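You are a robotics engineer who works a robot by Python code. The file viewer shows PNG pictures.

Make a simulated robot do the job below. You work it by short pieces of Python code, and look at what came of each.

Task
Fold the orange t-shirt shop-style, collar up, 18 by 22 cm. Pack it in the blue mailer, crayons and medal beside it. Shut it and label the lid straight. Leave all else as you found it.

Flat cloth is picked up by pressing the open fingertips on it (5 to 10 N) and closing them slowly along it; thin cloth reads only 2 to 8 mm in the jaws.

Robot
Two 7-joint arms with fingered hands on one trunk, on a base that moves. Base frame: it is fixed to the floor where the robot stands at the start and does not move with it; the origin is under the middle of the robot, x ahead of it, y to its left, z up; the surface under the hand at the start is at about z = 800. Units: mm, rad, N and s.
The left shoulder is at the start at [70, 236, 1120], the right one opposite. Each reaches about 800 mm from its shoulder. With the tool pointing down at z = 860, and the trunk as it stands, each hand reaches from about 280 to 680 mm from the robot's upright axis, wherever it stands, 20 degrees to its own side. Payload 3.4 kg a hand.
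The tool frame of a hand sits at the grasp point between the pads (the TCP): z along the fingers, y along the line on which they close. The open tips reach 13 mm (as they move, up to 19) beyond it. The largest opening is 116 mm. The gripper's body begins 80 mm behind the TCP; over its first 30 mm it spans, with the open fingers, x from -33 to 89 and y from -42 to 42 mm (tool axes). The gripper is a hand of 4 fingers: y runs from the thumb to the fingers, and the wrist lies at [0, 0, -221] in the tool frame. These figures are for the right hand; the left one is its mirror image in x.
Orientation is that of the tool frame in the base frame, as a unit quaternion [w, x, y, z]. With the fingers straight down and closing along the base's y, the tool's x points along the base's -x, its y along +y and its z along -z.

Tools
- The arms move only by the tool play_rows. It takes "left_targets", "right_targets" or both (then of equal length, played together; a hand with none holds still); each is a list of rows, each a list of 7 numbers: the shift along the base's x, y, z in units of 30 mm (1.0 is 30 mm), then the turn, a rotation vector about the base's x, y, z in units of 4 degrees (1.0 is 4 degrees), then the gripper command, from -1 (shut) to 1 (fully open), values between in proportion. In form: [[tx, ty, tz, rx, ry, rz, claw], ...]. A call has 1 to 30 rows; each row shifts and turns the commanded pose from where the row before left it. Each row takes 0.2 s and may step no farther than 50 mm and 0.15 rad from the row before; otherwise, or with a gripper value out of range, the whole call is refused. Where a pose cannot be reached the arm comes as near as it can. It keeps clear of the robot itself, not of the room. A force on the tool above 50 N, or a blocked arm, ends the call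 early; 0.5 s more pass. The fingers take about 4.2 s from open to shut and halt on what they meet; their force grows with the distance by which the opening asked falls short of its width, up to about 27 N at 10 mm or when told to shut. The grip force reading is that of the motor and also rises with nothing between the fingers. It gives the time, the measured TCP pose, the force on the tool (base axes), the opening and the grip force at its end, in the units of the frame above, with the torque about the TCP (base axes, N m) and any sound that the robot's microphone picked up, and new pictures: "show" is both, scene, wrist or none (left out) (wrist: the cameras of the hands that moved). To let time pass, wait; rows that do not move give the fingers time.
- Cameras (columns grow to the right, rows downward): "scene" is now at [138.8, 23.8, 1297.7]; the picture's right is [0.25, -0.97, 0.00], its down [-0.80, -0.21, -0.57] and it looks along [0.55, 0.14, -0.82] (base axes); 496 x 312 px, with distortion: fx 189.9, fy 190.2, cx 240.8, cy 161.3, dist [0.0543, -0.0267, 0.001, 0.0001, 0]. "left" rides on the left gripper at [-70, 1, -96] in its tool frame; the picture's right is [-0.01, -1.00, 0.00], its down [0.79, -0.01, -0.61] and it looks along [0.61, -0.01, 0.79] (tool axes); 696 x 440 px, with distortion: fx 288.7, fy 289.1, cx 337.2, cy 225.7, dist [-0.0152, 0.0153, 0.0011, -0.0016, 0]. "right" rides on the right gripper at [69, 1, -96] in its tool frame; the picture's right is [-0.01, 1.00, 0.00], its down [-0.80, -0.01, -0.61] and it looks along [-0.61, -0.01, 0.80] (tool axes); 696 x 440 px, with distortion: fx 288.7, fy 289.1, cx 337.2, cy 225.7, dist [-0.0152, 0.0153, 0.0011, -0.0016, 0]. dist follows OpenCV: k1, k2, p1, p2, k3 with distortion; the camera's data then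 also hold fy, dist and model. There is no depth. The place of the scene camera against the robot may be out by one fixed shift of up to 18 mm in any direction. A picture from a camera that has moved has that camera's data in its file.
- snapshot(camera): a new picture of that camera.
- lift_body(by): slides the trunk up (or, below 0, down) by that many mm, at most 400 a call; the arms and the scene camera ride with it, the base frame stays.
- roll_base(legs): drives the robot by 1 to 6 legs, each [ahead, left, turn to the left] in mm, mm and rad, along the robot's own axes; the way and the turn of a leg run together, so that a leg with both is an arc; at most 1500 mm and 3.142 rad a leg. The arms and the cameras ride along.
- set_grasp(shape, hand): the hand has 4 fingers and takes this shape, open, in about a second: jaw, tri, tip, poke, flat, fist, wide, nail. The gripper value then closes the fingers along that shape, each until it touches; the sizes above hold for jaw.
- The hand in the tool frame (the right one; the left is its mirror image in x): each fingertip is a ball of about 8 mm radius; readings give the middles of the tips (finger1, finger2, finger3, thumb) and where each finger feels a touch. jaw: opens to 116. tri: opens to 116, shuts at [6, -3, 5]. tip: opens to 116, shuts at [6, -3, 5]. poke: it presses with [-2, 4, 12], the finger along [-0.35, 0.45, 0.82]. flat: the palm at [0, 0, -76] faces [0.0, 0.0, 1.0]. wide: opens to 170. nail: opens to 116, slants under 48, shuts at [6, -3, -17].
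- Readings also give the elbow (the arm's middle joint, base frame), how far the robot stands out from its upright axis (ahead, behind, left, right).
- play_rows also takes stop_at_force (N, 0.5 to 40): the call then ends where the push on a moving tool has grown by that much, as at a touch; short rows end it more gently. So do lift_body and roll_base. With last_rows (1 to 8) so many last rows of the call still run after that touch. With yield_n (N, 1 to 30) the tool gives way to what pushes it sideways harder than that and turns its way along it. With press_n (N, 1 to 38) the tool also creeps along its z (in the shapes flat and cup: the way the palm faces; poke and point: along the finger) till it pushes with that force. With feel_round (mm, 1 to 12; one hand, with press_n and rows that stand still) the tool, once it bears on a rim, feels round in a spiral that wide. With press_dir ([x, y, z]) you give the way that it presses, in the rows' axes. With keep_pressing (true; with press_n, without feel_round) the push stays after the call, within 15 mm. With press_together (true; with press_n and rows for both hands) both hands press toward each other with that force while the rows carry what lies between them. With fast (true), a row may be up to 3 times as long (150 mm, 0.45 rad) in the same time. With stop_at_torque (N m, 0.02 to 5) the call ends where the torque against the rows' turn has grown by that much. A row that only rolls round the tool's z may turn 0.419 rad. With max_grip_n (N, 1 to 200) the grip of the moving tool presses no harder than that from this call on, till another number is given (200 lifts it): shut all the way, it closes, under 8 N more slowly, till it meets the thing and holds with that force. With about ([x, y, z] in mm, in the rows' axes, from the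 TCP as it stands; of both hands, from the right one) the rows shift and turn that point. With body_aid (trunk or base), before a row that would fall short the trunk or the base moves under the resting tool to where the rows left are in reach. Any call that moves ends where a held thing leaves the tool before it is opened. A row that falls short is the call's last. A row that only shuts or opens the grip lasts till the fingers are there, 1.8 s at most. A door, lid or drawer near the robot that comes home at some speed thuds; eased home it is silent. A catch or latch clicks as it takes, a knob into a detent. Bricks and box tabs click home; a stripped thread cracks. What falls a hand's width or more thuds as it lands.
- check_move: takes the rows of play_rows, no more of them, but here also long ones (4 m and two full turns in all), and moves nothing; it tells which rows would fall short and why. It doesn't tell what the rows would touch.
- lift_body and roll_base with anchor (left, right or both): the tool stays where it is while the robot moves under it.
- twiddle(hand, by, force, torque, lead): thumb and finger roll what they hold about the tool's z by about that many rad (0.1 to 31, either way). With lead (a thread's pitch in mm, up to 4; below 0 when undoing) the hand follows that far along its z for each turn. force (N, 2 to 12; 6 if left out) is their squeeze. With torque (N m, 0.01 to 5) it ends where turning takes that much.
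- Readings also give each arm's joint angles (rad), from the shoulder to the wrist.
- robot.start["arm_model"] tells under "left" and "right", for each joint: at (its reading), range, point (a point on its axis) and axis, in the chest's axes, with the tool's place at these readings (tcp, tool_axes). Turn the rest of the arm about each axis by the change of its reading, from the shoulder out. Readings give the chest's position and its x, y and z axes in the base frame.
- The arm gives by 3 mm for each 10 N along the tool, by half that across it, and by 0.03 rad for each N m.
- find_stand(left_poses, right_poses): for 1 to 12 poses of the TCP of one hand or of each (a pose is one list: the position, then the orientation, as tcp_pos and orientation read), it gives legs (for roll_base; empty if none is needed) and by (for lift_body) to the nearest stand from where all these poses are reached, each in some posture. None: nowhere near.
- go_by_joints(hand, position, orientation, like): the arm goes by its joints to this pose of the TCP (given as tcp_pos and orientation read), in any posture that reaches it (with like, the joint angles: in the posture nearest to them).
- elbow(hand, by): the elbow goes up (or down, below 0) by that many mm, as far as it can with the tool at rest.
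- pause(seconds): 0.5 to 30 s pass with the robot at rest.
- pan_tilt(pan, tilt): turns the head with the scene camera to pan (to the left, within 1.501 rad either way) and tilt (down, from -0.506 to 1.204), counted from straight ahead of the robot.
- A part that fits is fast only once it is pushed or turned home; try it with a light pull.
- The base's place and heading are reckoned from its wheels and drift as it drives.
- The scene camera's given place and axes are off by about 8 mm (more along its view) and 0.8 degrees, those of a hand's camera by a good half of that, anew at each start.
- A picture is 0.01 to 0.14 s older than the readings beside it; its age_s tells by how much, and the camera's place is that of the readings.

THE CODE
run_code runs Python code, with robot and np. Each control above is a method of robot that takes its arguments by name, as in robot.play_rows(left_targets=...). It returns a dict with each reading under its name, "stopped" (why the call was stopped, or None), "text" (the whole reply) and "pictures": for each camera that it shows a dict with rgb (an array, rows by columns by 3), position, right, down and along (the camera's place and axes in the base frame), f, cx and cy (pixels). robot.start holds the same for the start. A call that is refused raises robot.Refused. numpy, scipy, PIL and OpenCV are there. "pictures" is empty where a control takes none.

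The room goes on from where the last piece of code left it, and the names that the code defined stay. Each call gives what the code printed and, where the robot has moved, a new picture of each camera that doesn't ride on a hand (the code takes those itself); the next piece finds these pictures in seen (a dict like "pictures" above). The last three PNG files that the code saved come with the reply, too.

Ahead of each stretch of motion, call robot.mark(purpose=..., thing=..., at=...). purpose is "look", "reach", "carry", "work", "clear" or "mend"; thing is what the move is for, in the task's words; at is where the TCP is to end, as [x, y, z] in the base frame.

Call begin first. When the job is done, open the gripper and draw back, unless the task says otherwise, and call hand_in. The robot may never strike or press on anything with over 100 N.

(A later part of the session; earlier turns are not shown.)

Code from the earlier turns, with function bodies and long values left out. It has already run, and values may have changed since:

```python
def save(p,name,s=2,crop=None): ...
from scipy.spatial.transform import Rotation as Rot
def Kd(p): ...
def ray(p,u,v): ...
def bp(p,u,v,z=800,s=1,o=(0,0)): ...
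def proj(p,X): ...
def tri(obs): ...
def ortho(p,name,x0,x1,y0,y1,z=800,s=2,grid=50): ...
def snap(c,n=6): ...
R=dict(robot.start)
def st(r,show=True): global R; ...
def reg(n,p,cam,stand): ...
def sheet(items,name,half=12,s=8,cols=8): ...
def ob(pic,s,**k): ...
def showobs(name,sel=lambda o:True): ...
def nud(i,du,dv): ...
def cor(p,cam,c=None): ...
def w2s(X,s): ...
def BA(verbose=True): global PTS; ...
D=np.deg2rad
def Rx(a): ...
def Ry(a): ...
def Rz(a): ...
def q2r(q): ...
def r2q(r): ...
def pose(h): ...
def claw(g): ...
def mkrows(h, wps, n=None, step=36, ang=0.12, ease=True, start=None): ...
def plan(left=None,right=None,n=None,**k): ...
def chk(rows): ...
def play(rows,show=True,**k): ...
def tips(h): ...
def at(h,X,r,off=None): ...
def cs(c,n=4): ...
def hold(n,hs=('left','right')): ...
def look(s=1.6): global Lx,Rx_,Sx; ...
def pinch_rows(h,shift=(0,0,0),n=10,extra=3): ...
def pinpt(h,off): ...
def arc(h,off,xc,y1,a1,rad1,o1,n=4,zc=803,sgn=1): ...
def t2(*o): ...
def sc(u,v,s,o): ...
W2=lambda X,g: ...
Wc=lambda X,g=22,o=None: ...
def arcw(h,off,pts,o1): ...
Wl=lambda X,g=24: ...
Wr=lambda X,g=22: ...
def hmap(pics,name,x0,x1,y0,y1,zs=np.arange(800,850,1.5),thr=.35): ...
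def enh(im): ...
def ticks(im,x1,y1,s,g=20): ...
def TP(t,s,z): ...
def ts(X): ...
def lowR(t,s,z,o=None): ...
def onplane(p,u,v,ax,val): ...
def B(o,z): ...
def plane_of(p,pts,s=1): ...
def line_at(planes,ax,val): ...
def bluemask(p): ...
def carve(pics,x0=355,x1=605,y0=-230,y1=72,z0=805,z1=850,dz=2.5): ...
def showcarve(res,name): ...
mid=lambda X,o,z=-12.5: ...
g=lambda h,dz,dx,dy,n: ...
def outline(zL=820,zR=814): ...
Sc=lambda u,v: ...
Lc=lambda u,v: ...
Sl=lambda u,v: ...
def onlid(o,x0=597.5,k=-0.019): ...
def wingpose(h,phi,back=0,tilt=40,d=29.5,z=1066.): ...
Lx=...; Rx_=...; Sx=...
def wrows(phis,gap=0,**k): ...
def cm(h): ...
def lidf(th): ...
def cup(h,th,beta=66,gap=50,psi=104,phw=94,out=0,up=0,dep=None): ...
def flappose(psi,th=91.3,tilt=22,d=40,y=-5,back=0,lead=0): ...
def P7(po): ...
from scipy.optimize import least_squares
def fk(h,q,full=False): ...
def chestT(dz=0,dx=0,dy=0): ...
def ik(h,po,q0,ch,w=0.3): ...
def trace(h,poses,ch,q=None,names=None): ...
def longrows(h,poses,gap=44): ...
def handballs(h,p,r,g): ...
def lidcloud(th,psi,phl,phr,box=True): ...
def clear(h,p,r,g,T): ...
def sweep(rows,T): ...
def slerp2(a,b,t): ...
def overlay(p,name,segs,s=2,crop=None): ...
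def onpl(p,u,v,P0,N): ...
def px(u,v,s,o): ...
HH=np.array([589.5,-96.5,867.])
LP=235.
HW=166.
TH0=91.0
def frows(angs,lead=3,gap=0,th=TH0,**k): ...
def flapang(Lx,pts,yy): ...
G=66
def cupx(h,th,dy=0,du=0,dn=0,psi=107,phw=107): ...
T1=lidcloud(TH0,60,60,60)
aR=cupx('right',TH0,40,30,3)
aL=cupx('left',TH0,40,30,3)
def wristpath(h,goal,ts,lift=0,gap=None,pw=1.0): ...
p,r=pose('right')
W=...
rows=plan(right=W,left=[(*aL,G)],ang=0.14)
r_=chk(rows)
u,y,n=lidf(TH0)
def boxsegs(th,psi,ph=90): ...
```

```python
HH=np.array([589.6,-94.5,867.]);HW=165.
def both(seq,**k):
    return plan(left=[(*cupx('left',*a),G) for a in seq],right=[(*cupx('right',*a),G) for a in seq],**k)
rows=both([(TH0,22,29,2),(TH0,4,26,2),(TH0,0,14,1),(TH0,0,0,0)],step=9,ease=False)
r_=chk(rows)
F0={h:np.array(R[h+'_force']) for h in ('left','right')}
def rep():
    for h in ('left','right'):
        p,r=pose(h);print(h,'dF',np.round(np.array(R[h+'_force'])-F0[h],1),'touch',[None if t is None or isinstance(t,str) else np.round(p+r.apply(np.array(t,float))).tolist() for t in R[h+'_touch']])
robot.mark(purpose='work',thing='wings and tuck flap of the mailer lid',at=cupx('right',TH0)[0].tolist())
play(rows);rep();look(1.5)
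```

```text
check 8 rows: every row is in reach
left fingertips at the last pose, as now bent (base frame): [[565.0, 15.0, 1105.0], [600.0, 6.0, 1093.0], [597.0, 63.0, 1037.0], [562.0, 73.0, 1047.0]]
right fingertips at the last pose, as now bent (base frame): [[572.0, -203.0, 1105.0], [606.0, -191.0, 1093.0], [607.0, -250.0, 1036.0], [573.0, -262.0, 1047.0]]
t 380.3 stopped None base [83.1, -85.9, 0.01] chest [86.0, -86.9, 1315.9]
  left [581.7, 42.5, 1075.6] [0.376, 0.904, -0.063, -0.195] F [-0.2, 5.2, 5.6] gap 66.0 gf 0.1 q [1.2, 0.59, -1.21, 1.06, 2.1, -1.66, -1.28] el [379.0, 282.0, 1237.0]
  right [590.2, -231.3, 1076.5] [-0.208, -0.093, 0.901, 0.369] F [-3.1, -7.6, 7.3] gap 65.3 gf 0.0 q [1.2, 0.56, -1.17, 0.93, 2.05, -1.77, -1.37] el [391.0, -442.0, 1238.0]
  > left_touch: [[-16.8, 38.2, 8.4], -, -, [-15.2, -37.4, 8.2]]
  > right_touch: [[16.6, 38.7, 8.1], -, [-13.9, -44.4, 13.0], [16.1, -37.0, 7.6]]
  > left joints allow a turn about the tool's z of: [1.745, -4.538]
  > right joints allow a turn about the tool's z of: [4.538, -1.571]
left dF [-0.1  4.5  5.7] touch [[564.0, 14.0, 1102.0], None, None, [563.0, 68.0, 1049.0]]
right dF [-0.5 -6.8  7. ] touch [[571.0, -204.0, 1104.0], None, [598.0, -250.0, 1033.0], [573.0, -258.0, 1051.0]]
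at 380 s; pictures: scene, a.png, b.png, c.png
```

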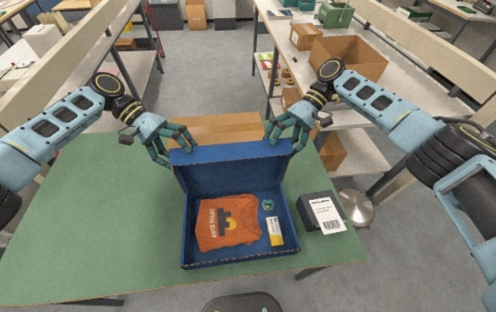

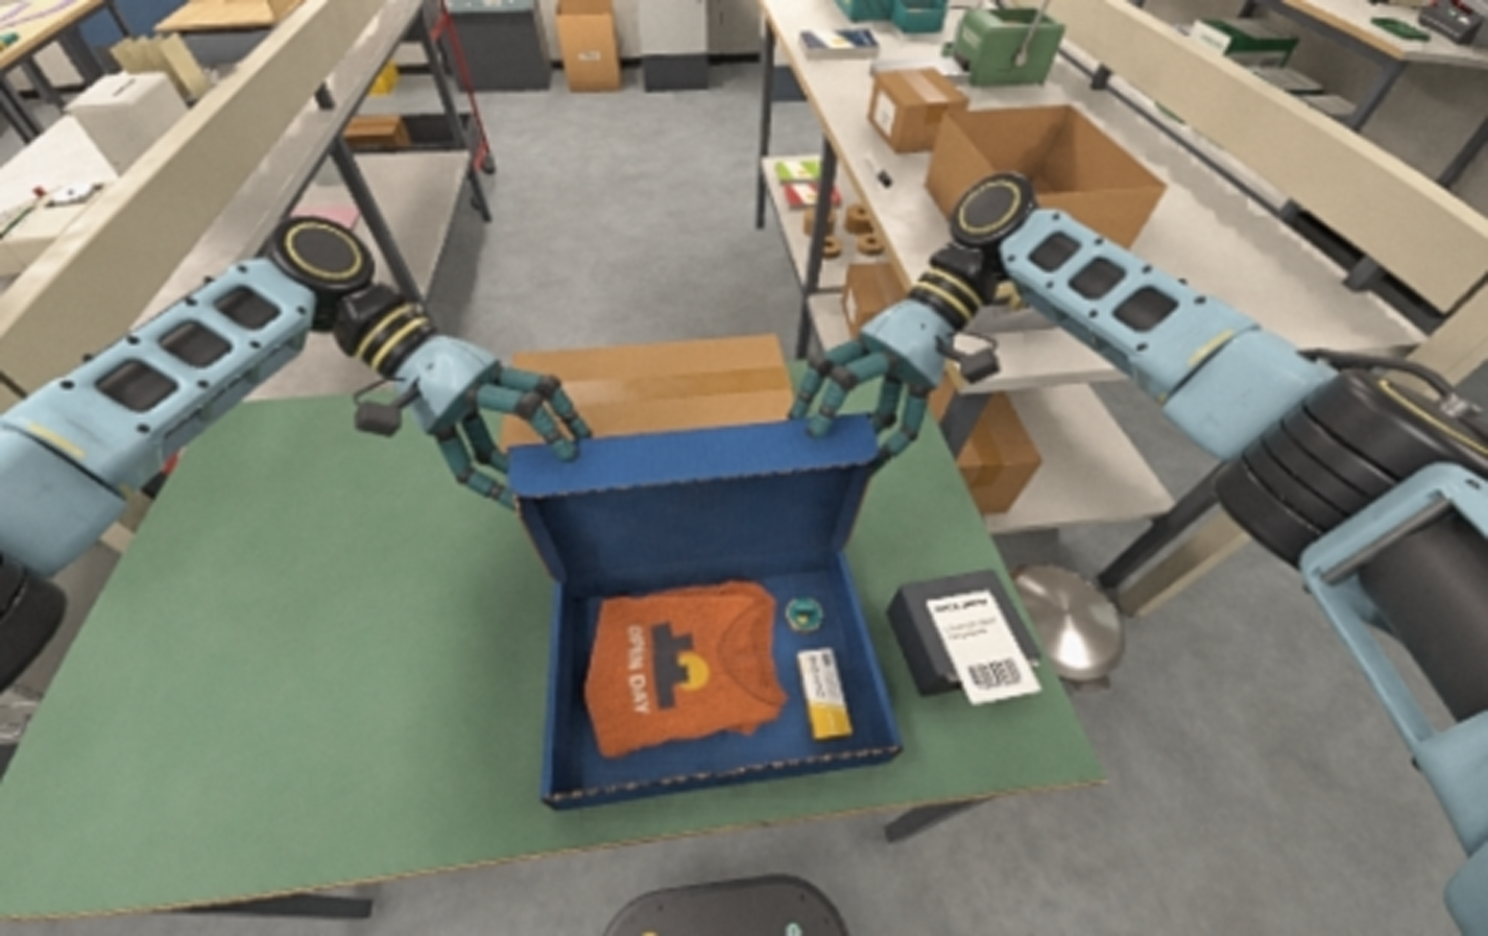

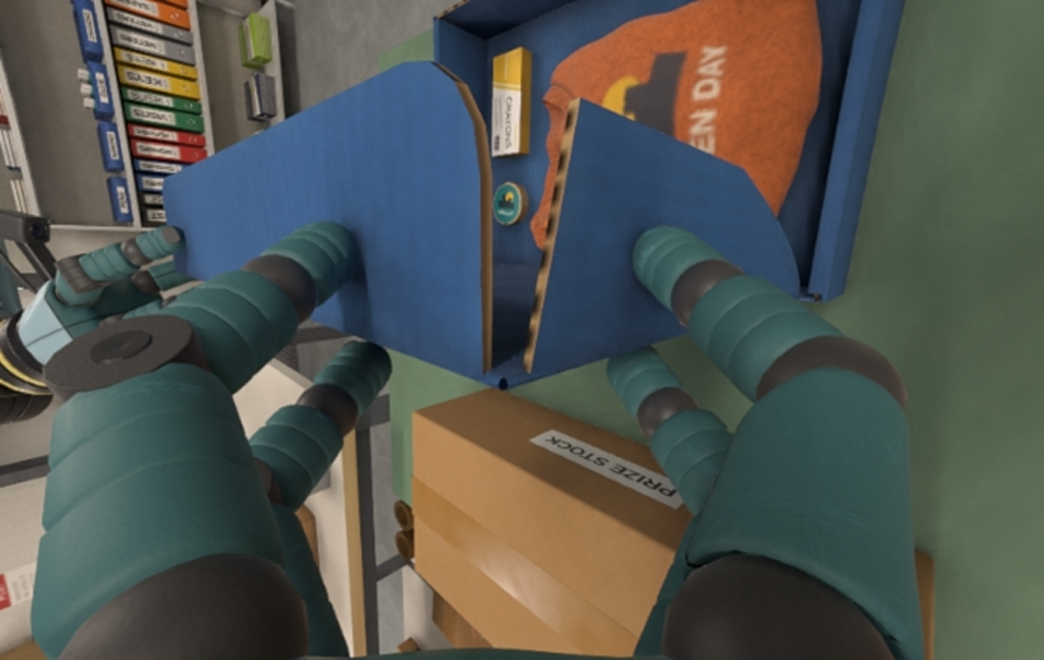

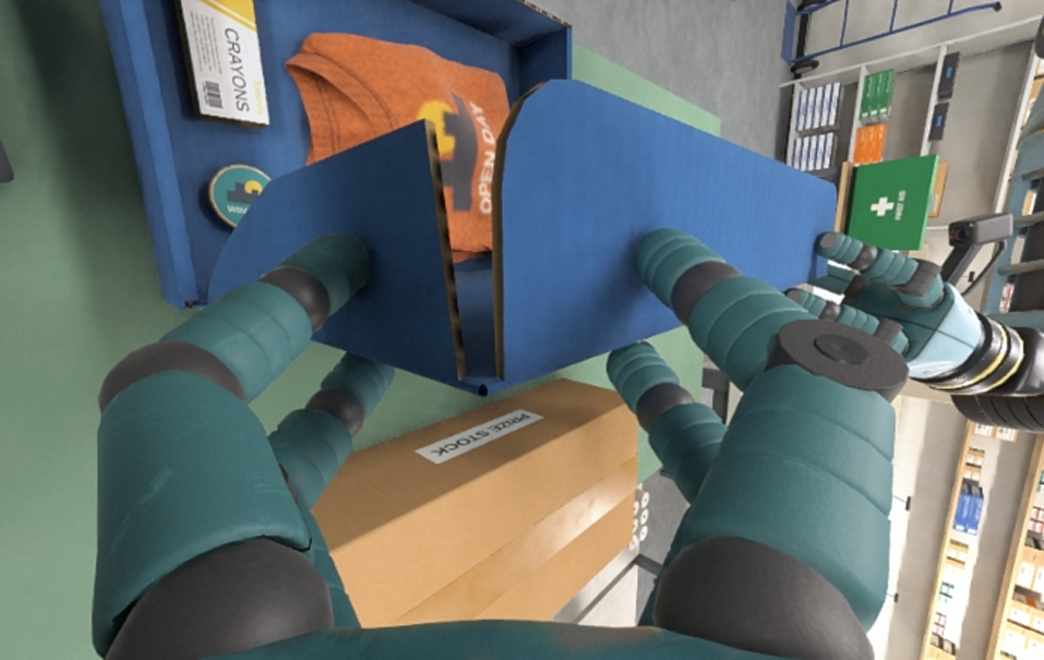

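```python
def lidpts(x,s):
    hx,hy,yaw,th,psi,pl,pr=x
    Q=Rz(yaw);t=D(th);u=Q.apply([-np.cos(t),0,np.sin(t)]);y=Q.apply([0,1,0]);n=Q.apply([np.sin(t),0,np.cos(t)]);H=np.array([hx,hy,867.])
    f=u*np.cos(D(psi))-n*np.sin(D(psi));ph=pl if s>0 else pr;w=s*y*np.cos(D(ph))-n*np.sin(D(ph));u0=Q.apply([-1,0,0])
    return dict(C=H+LP*u+s*HW*y,wt=H+s*HW*y+207*u+55*w,wr=H+s*HW*y+227*u,fr=H+LP*u+s*161*y+3*f,fm=H+LP*u+s*161*y+38*f,ft=H+LP*u+s*146*y+58*f,F=H+241*u0+s*177*y-[0,0,1])
def fitlid(obs,x0,wprior=(.3,.3,1,.05,.01,.01,.01)):
    x0=np.array(x0,float)
    def f(x):
        e=[]
        for p,s,k,a,b,sc_ in obs:
            X=lidpts(x,s)[k];c,r=ray(p,*px(a,b,sc_,(0,0)));d=X-c;e+=list((d-(d@r)*r)*(0.5 if sc_==3 else 1))
        return np.r_[e,(x-x0)*wprior]
    s=least_squares(f,x0);print('hx,hy,yaw,theta,psi,wingL,wingR',np.round(s.x,1),'res',np.round(np.linalg.norm(s.fun[:-7].reshape(-1,3),axis=1),1));return s.x
X_=fitlid([(Lx,1,'C',503,384,1.5),(Lx,1,'wt',577,99,1.5),(Lx,1,'fr',487,372,1.5),(Lx,1,'fm',484,150,1.5),(Lx,1,'ft',432,61,1.5),(Rx_,-1,'C',483,391,1.5),(Rx_,-1,'wt',430,121,1.5),(Rx_,-1,'fm',500,165,1.5),(Rx_,-1,'ft',555,79,1.5),(Sx,1,'F',543,800,3),(Sx,-1,'F',902,749,3),(Sx,1,'C',509,449,3),(Sx,-1,'C',872,416,3),(Sx,1,'ft',528,497,3),(Sx,-1,'ft',866,462,3)],[589.6,-94.5,1.8,91,90,95,95])
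print(tips('left'),tips('right'))
```

```text
hx,hy,yaw,theta,psi,wingL,wingR [590.  -94.2   1.6  89.7  87.5  97.5 102.2] res [0.6 1.  2.1 2.2 1.  1.7 0.8 1.9 1.4 0.7 0.4 1.2 1.7 2.1 0.8]
[[ 563.6   13.8 1108.9]
 [ 599.3    6.2 1095.5]
 [ 596.5   63.6 1038.9]
 [ 562.4   72.8 1048.8]] [[ 570.5 -204.2 1110. ]
 [ 605.2 -192.4 1096.2]
 [ 606.  -252.2 1038.3]
 [ 573.2 -264.  1050.2]]
at 380 s; pictures: none, as the robot has not moved
```

```python
HH=np.array([590.,-94.5,867.]);YAW=1.7
seq=[(85,0,4,0),(77,0,8,0),(68,0,10,0),(58,0,10,0),(48,0,10,0)]
rows=both(seq,step=24,ang=0.1)
r_=chk(rows)
seq2=seq+[(37,0,10,0),(26,1,10,0)]
r2=chk(both(seq2,step=24,ang=0.1))
if 'every row' in r_['text']:
    robot.mark(purpose='work',thing='mailer lid',at=cupx('right',26,1,10)[0].tolist())
    play(rows);rep();look(1.5)
```

```text
check 9 rows: every row is in reach
left fingertips at the last pose, as now bent (base frame): [[403.0, 8.0, 1032.0], [438.0, 0.0, 1047.0], [474.0, 58.0, 1005.0], [441.0, 68.0, 988.0]]
right fingertips at the last pose, as now bent (base frame): [[410.0, -207.0, 1031.0], [443.0, -196.0, 1046.0], [483.0, -253.0, 1004.0], [451.0, -264.0, 988.0]]
check 13 rows: every row is in reach
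left fingertips at the last pose, as now bent (base frame): [[354.0, 7.0, 951.0], [380.0, 0.0, 977.0], [429.0, 57.0, 952.0], [405.0, 67.0, 925.0]]
right fingertips at the last pose, as now bent (base frame): [[361.0, -209.0, 950.0], [386.0, -198.0, 976.0], [439.0, -256.0, 951.0], [415.0, -266.0, 924.0]]
t 383.3 stopped None base [83.1, -85.9, 0.01] chest [86.2, -86.5, 1315.7]
  left [437.9, 36.8, 1021.3] [0.32, 0.915, -0.195, 0.153] F [-0.3, 3.6, -1.8] gap 64.9 gf 0.2 q [0.81, 1.35, -1.27, 2.33, 1.5, -0.7, -1.2] el [218.0, 411.0, 1262.0]
  right [445.9, -233.7, 1022.3] [0.144, -0.221, 0.909, 0.324] F [-1.2, -4.0, 2.3] gap 64.4 gf 5.1 q [0.73, 1.42, -1.17, 2.27, 1.7, -0.73, -1.44] el [213.0, -588.0, 1273.0]
  > left_touch: [[-16.9, 36.6, 8.5], -, -, [-15.9, -37.2, 7.6]]
  > right_touch: [[17.0, 34.7, 9.2], -, [-13.9, -40.3, 12.7], [16.7, -39.3, 7.6]]
  > left joints allow a turn about the tool's z of: [1.745, -4.189]
  > right joints allow a turn about the tool's z of: [4.363, -1.571]
left dF [-0.2  2.9 -1.7] touch [[408.0, 9.0, 1027.0], None, None, [442.0, 63.0, 990.0]]
right dF [ 1.4 -3.2  2. ] touch [[415.0, -209.0, 1027.0], None, [479.0, -249.0, 997.0], [452.0, -261.0, 989.0]]
at 383 s; pictures: scene, a.png, b.png, c.png
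```

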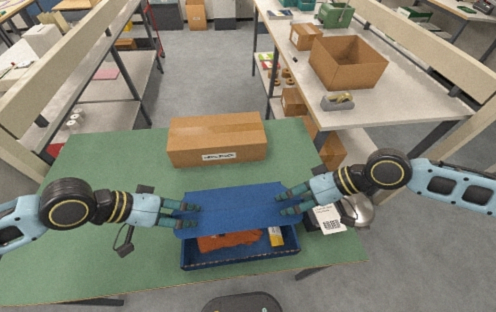

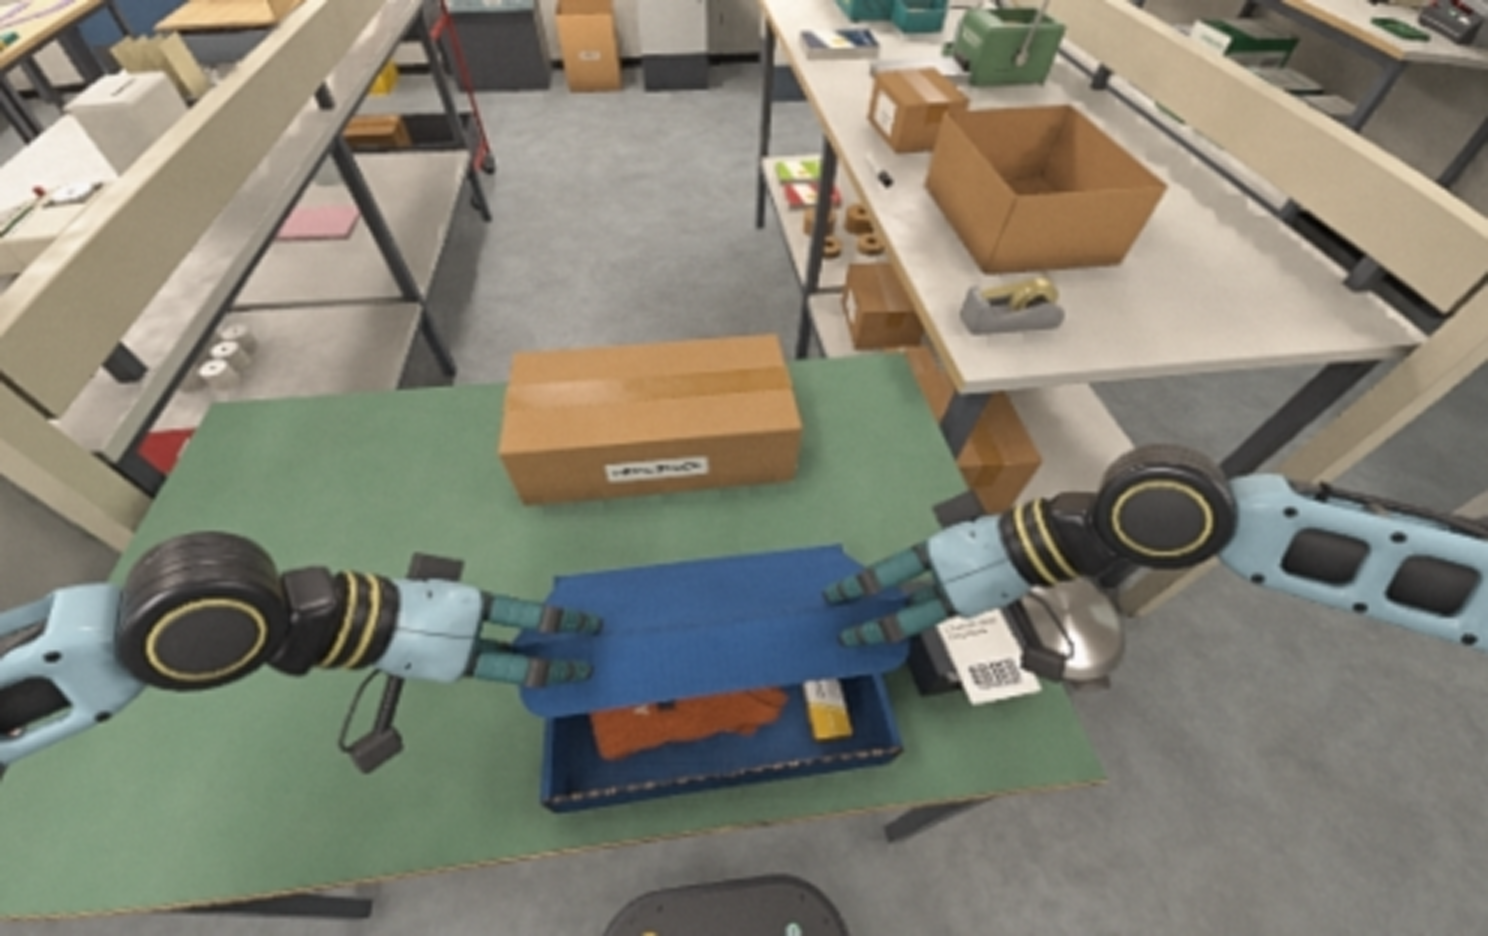

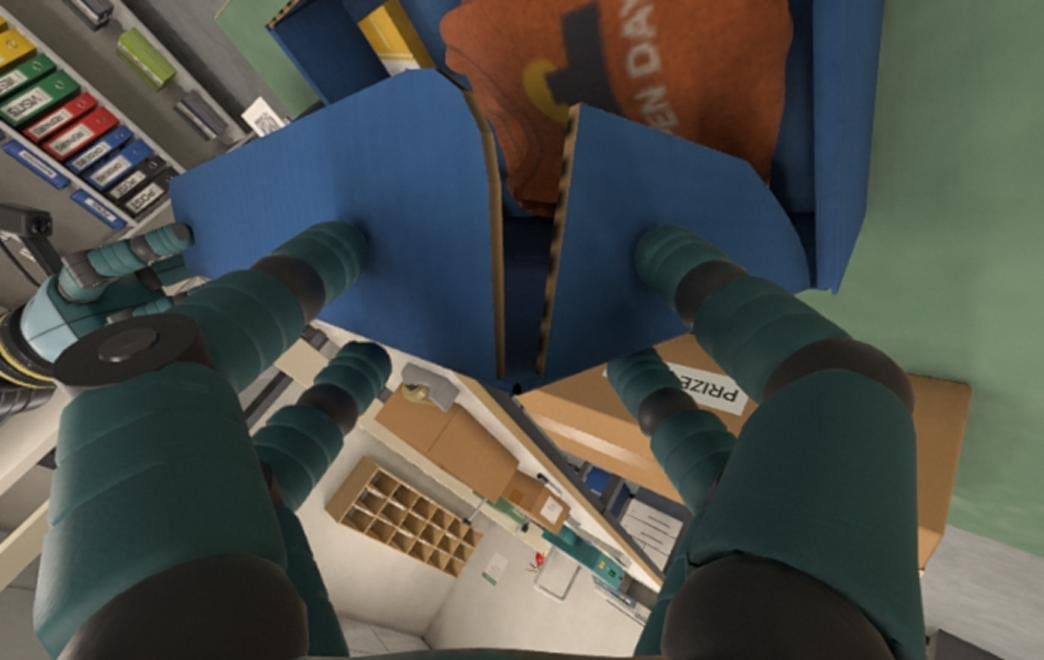

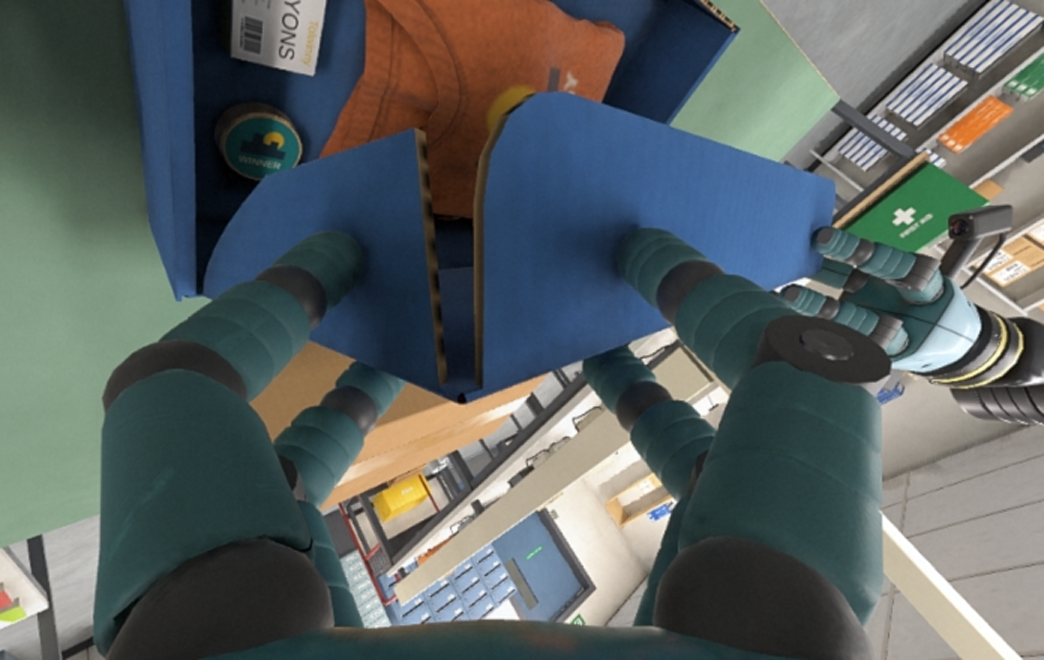

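```python
X_=fitlid([(Lx,1,'C',517,389,1.5),(Lx,1,'wt',576,104,1.5),(Lx,1,'fr',501,377,1.5),(Lx,1,'fm',492,155,1.5),(Lx,1,'ft',432,69,1.5),(Rx_,-1,'C',462,398,1.5),(Rx_,-1,'wt',420,128,1.5),(Rx_,-1,'fm',483,165,1.5),(Rx_,-1,'ft',540,93,1.5),(Sx,1,'F',543,800,3),(Sx,-1,'F',902,749,3),(Lx,-1,'F',267,24,1.5),(Rx_,1,'F',739,29,1.5)],[590,-94.5,1.7,48,90,95,95])
def inlid(P,th): 
    u,y,n=lidf(th);return np.round((np.array(P)-HH)@np.c_[u,y,n],1)
for h in ('left','right'): print(h,cupx(h,48,0,10,0)[0].round(1),pose(h)[0],R[h+'_fingertips'],'\n',inlid(tips(h),X_[3]))
```

```text
hx,hy,yaw,theta,psi,wingL,wingR [587.8 -92.9   2.   47.7  84.3 101.3 104. ] res [1.6 2.  2.8 2.7 1.3 2.  1.2 3.8 2.1 2.  1.  3.3 1.8]
left [ 437.2   37.  1023.6] [ 437.9   36.8 1021.3] [[-19.6, 40.6, 4.0], [19.5, 40.3, 4.0], [19.2, -40.3, 3.8], [-19.0, -42.0, 4.4]] 
 [[245.6 110.1 -25.1]
 [234.3  99.2  10.7]
 [177.3 156.3  10.2]
 [186.7 167.9 -24.9]]
right [ 445.2 -234.9 1023.6] [ 445.9 -233.7 1022.3] [[19.3, 38.5, 5.0], [-19.0, 33.9, 4.5], [-18.8, -37.2, 4.6], [18.5, -43.1, 4.9]] 
 [[ 244.2 -109.8  -24.6]
 [ 230.2 -102.6   10.6]
 [ 179.9 -152.9   10.2]
 [ 186.2 -167.4  -24. ]]
at 383 s; pictures: none, as the robot has not moved
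```

```python
def cupy(h,th,dy=0,du=10,dn=0,delta=0):
    s=1 if h=='left' else -1
    P,o=cupx(h,th,dy,du,dn);u,y,n=lidf(th)
    tp=[P+o.apply([x,yy*(G/2+8),5]) for x in (-19,19) for yy in (-1,1)]
    W=max(tp,key=lambda t:(t-HH)@(s*y))
    ax=np.cross(u,-s*y);Q=Rot.from_rotvec(ax*D(delta))
    return W+Q.apply(P-W),Q*o
def both2(seq,**k):
    return plan(left=[(*cupy('left',*a),G) for a in seq],right=[(*cupy('right',*a),G) for a in seq],**k)
for h in ('left','right'):
    P,o=cupy(h,19,-2,10,0,11);print(inlid([P+o.apply([x,yy*(G/2+8),5]) for x in (-19,19) for yy in (-1,1)],19))
rows=both2([(41,-1,10,0,3),(33,-2,10,0,7),(26,-2,10,0,10),(19,-2,10,0,11)],step=16,ang=0.08)
sweep(rows,lidcloud(150,0,0,0))
r_=chk(rows)
if 'every row' in r_['text']:
    play(rows);rep();look(1.5)
```

```text
[[189.2 165.2 -25.2]
 [235.1  97.2 -25.2]
 [176.4 156.6   9.5]
 [222.3  88.6   9.5]]
[[ 176.4 -156.6    9.5]
 [ 222.3  -88.6    9.5]
 [ 189.2 -165.2  -25.2]
 [ 235.1  -97.2  -25.2]]
left [106.8, 96.9, 85.9, 74.3, 62.1, 49.3, 36.0, 28.5]
right [107.4, 97.0, 86.0, 74.4, 62.1, 49.4, 36.0, 28.5]
check 8 rows: every row is in reach
left fingertips at the last pose, as now bent (base frame): [[357.0, -4.0, 920.0], [381.0, -11.0, 949.0], [421.0, 57.0, 934.0], [398.0, 65.0, 905.0]]
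right fingertips at the last pose, as now bent (base frame): [[364.0, -200.0, 918.0], [390.0, -195.0, 945.0], [429.0, -252.0, 933.0], [409.0, -267.0, 903.0]]
t 385.6 stopped None base [83.1, -85.9, 0.01] chest [84.4, -86.3, 1317.1]
  left [385.0, 29.5, 930.7] [0.196, 0.88, -0.204, 0.382] F [-1.8, 5.1, -3.9] gap 65.5 gf 0.0 q [0.22, 1.25, -1.39, 2.39, -0.5, -0.62, -0.07] el [178.0, 401.0, 1208.0]
  right [391.5, -228.8, 930.4] [0.377, -0.233, 0.873, 0.205] F [-3.0, -5.0, 3.9] gap 66.2 gf 4.6 q [0.12, 1.38, -1.26, 2.37, -0.54, -0.45, -0.01] el [177.0, -585.0, 1239.0]
  > left_touch: [[-16.2, 36.6, 9.1], -, -, [-16.5, -37.3, 6.3]]
  > right_touch: [[15.0, 36.8, 9.0], [-13.7, 40.4, 13.4], [-14.0, -42.7, 14.1], [17.0, -40.3, 6.8]]
  > left joints allow a turn about the tool's z of: [3.491, -5.411]
  > right joints allow a turn about the tool's z of: [5.411, -3.142]
left dF [-1.7  4.4 -3.8] touch [[362.0, -2.0, 920.0], None, None, [397.0, 61.0, 907.0]]
right dF [-0.4 -4.2  3.6] touch [[367.0, -198.0, 920.0], [385.0, -186.0, 940.0], [432.0, -252.0, 924.0], [408.0, -262.0, 906.0]]
at 386 s; pictures: scene, a.png, b.png, c.png
```

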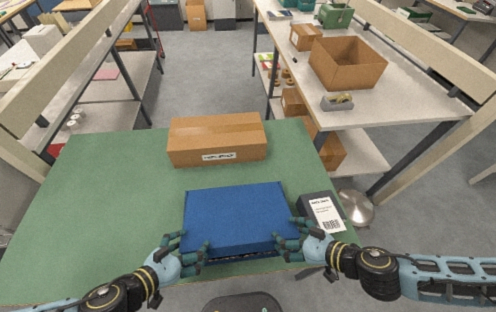

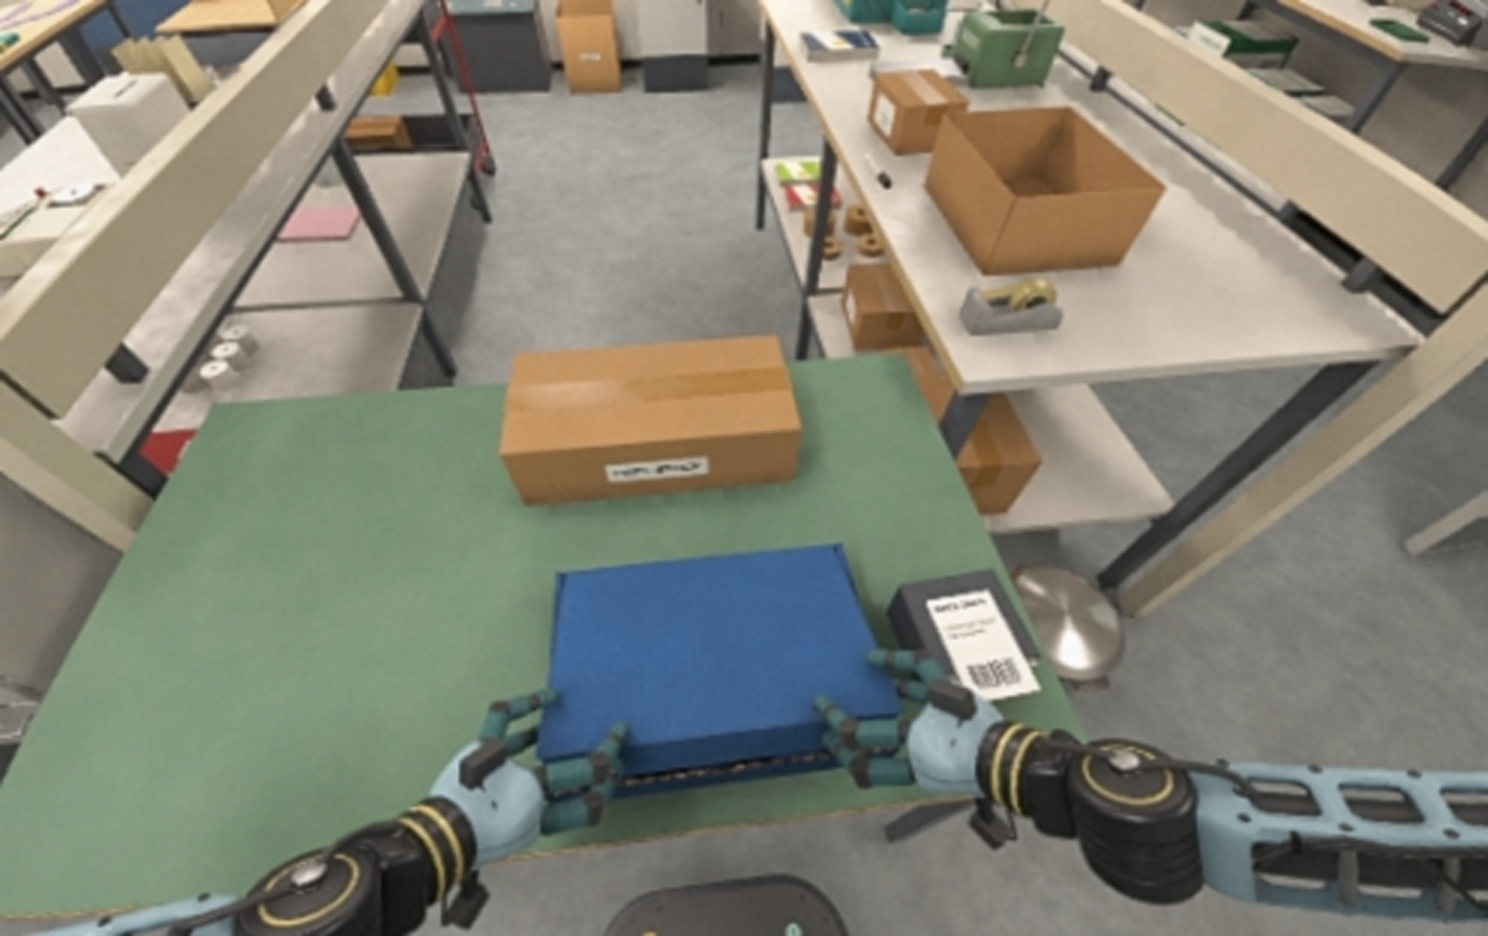

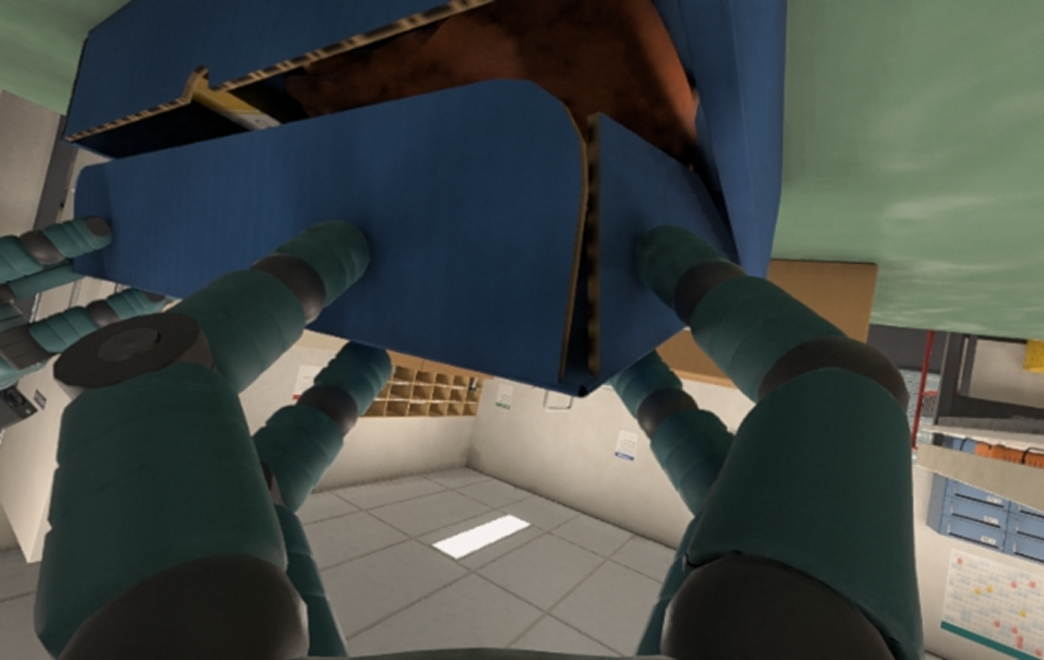

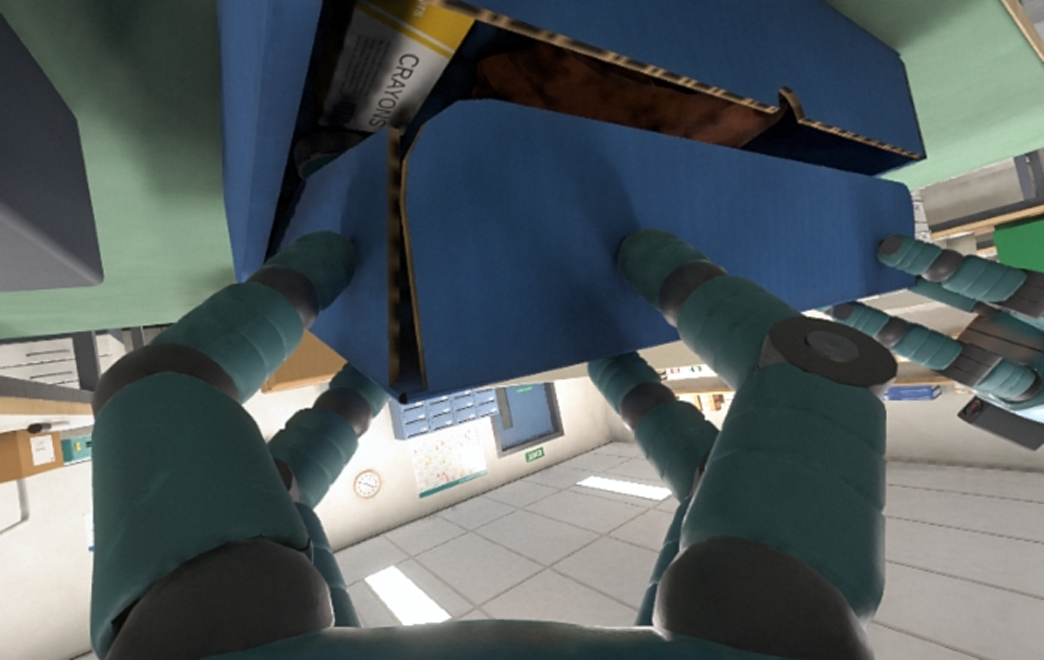

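```python
print('notch',tri([(Lx,203,70,1.5),(Rx_,787,91,1.5)]))
print('ft left',tri([(Lx,530,80,1.5),(Rx_,903,182,1.5)]),'ft right',tri([(Rx_,462,99,1.5),(Lx,84,166,1.5)]))
X_=fitlid([(Lx,1,'C',582,391,1.5),(Lx,1,'wt',597,113,1.5),(Lx,1,'fr',563,378,1.5),(Lx,1,'fm',584,160,1.5),(Lx,1,'ft',530,80,1.5),(Rx_,-1,'C',403,398,1.5),(Rx_,-1,'wt',393,128,1.5),(Rx_,-1,'fm',403,180,1.5),(Rx_,-1,'ft',462,99,1.5),(Rx_,1,'ft',903,182,1.5),(Lx,-1,'ft',84,166,1.5),(Lx,-1,'F',64,140,1.5),(Rx_,1,'F',926,157,1.5),(Sx,1,'C',538,757,3)],[590,-94.5,1.7,19,98,105,105])
u0,y0,_=lidf(0)
def rel(P): return np.round((np.array(P)-HH)@np.c_[u0,y0,[0,0,1]],1)
print('wall edge at z=866',[rel(bp(Lx,a,b,866,1.5)).tolist() for a,b in ((480,4),(350,45),(230,85),(120,125))],[rel(bp(Rx_,a,b,866,1.5)).tolist() for a,b in ((450,4),(600,53),(750,102),(870,142))])
for zz in (884,888,892): print('flap edge z',zz,[rel(bp(Lx,a,b,zz,1.5)).tolist() for a,b in ((500,80),(380,101),(240,133))],[rel(bp(Rx_,a,b,zz,1.5)).tolist() for a,b in ((490,100),(620,124),(780,157))])
for h in ('left','right'): print(inlid(tips(h),X_[3]))
save(Sx,'a.png',8,(165,170,315,280))
```

```text
notch (array([352.2, -97.6, 859. ]), [1.0, 1.0])
ft left (array([353.6,  44.7, 885.4]), [0.4, 0.4]) ft right (array([ 361.8, -244.2,  883. ]), [1.9, 1.9])
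hx,hy,yaw,theta,psi,wingL,wingR [591.5 -93.8   1.7  18.4  96.8 104.1 103.7] res [1.9 1.5 3.1 3.1 1.  1.8 1.  2.1 1.9 1.7 3.3 2.2 5.2 0.6]
wall edge at z=866 [[234.1, 130.2, -1.0], [235.4, 87.3, -1.0], [236.3, 22.8, -1.0], [235.8, -88.2, -1.0]] [[234.5, -143.1, -1.0], [234.2, -98.8, -1.0], [233.6, -20.5, -1.0], [231.9, 106.7, -1.0]]
flap edge z 884 [[232.9, 139.0, 17.0], [234.7, 104.2, 17.0], [235.0, 35.0, 17.0]] [[231.9, -136.2, 17.0], [232.4, -94.8, 17.0], [231.5, -1.4, 17.0]]
flap edge z 888 [[237.6, 143.1, 21.0], [239.3, 110.7, 21.0], [239.5, 46.5, 21.0]] [[237.2, -140.1, 21.0], [237.5, -101.8, 21.0], [236.7, -15.1, 21.0]]
flap edge z 892 [[242.3, 147.2, 25.0], [243.9, 117.4, 25.0], [244.1, 58.2, 25.0]] [[242.3, -144.2, 25.0], [242.6, -108.7, 25.0], [241.9, -28.7, 25.0]]
[[236.8  98.2 -22.1]
 [224.   90.3  13.4]
 [178.7 156.9  12.2]
 [191.5 166.2 -22.3]]
[[ 237.6  -98.1  -22. ]
 [ 222.9  -90.8   11.6]
 [ 180.4 -154.    11.2]
 [ 190.1 -167.4  -23. ]]
at 386 s; pictures: a.png
```

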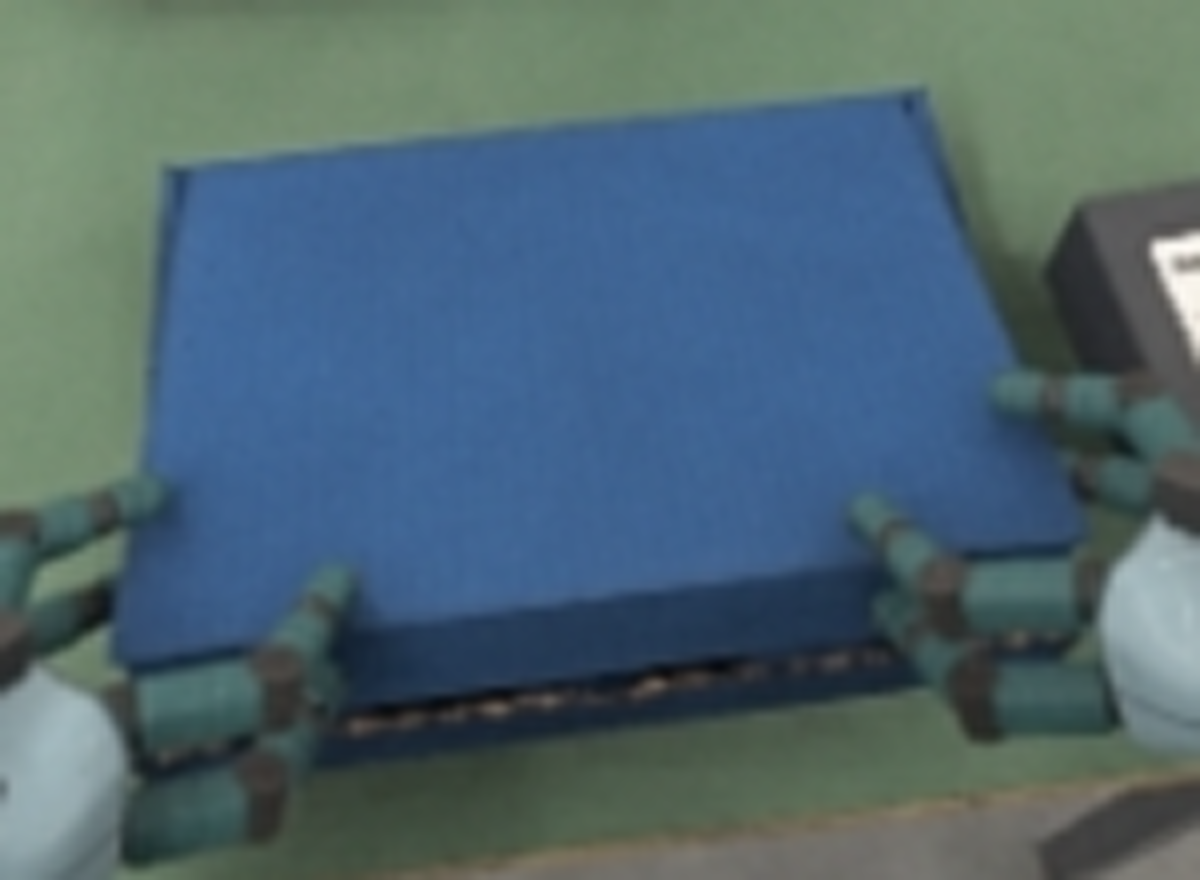

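```python
rows=both2([(17,-2,10,0,13),(14,-2,10,0,13.5),(11.7,-1,10,0,13.5)],step=5,ang=0.04,ease=False)
sweep(rows,lidcloud(150,0,0,0))
r_=chk(rows)
if 'every row' in r_['text']:
    robot.mark(purpose='work',thing='tuck flap of the mailer lid',at=cupy('right',11.7,-1,10,0,13.5)[0].tolist())
    play(rows,stop_at_force=9);rep();look(1.5)
```

```text
left [25.2, 21.2, 17.1, 12.9, 8.8, 4.5]
right [25.2, 21.1, 16.9, 12.8, 8.7, 4.5]
check 6 rows: every row is in reach
left fingertips at the last pose, as now bent (base frame): [[357.0, -6.0, 888.0], [377.0, -12.0, 920.0], [415.0, 57.0, 912.0], [396.0, 65.0, 880.0]]
right fingertips at the last pose, as now bent (base frame): [[364.0, -200.0, 887.0], [387.0, -195.0, 918.0], [425.0, -257.0, 910.0], [409.0, -270.0, 878.0]]
t 388.1 stopped None base [83.1, -85.9, 0.01] chest [84.1, -86.7, 1317.2]
  left [381.0, 28.0, 903.6] [0.16, 0.86, -0.197, 0.443] F [-1.2, 2.1, -3.4] gap 63.9 gf 0.1 q [0.08, 1.13, -1.38, 2.25, -0.88, -0.7, 0.1] el [165.0, 386.0, 1177.0]
  right [388.0, -230.3, 903.6] [0.436, -0.226, 0.853, 0.179] F [-3.3, -3.7, 3.8] gap 65.3 gf 1.2 q [0.03, 1.27, -1.3, 2.24, -0.99, -0.56, 0.26] el [170.0, -575.0, 1210.0]
  > left_touch: [[-15.9, 38.5, 9.2], -, -, [-15.9, -34.5, 6.5]]
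  > right_touch: [[16.0, 40.0, 9.4], -, [-14.2, -41.1, 12.6], [16.7, -38.9, 7.4]]
  > left joints allow a turn about the tool's z of: [3.316, -5.76]
  > right joints allow a turn about the tool's z of: [5.76, -3.316]
left dF [-1.1  1.4 -3.3] touch [[361.0, -7.0, 889.0], None, None, [394.0, 58.0, 883.0]]
right dF [-0.7 -2.9  3.5] touch [[364.0, -196.0, 890.0], None, [426.0, -255.0, 904.0], [405.0, -263.0, 882.0]]
at 388 s; pictures: scene, a.png, b.png, c.png
```

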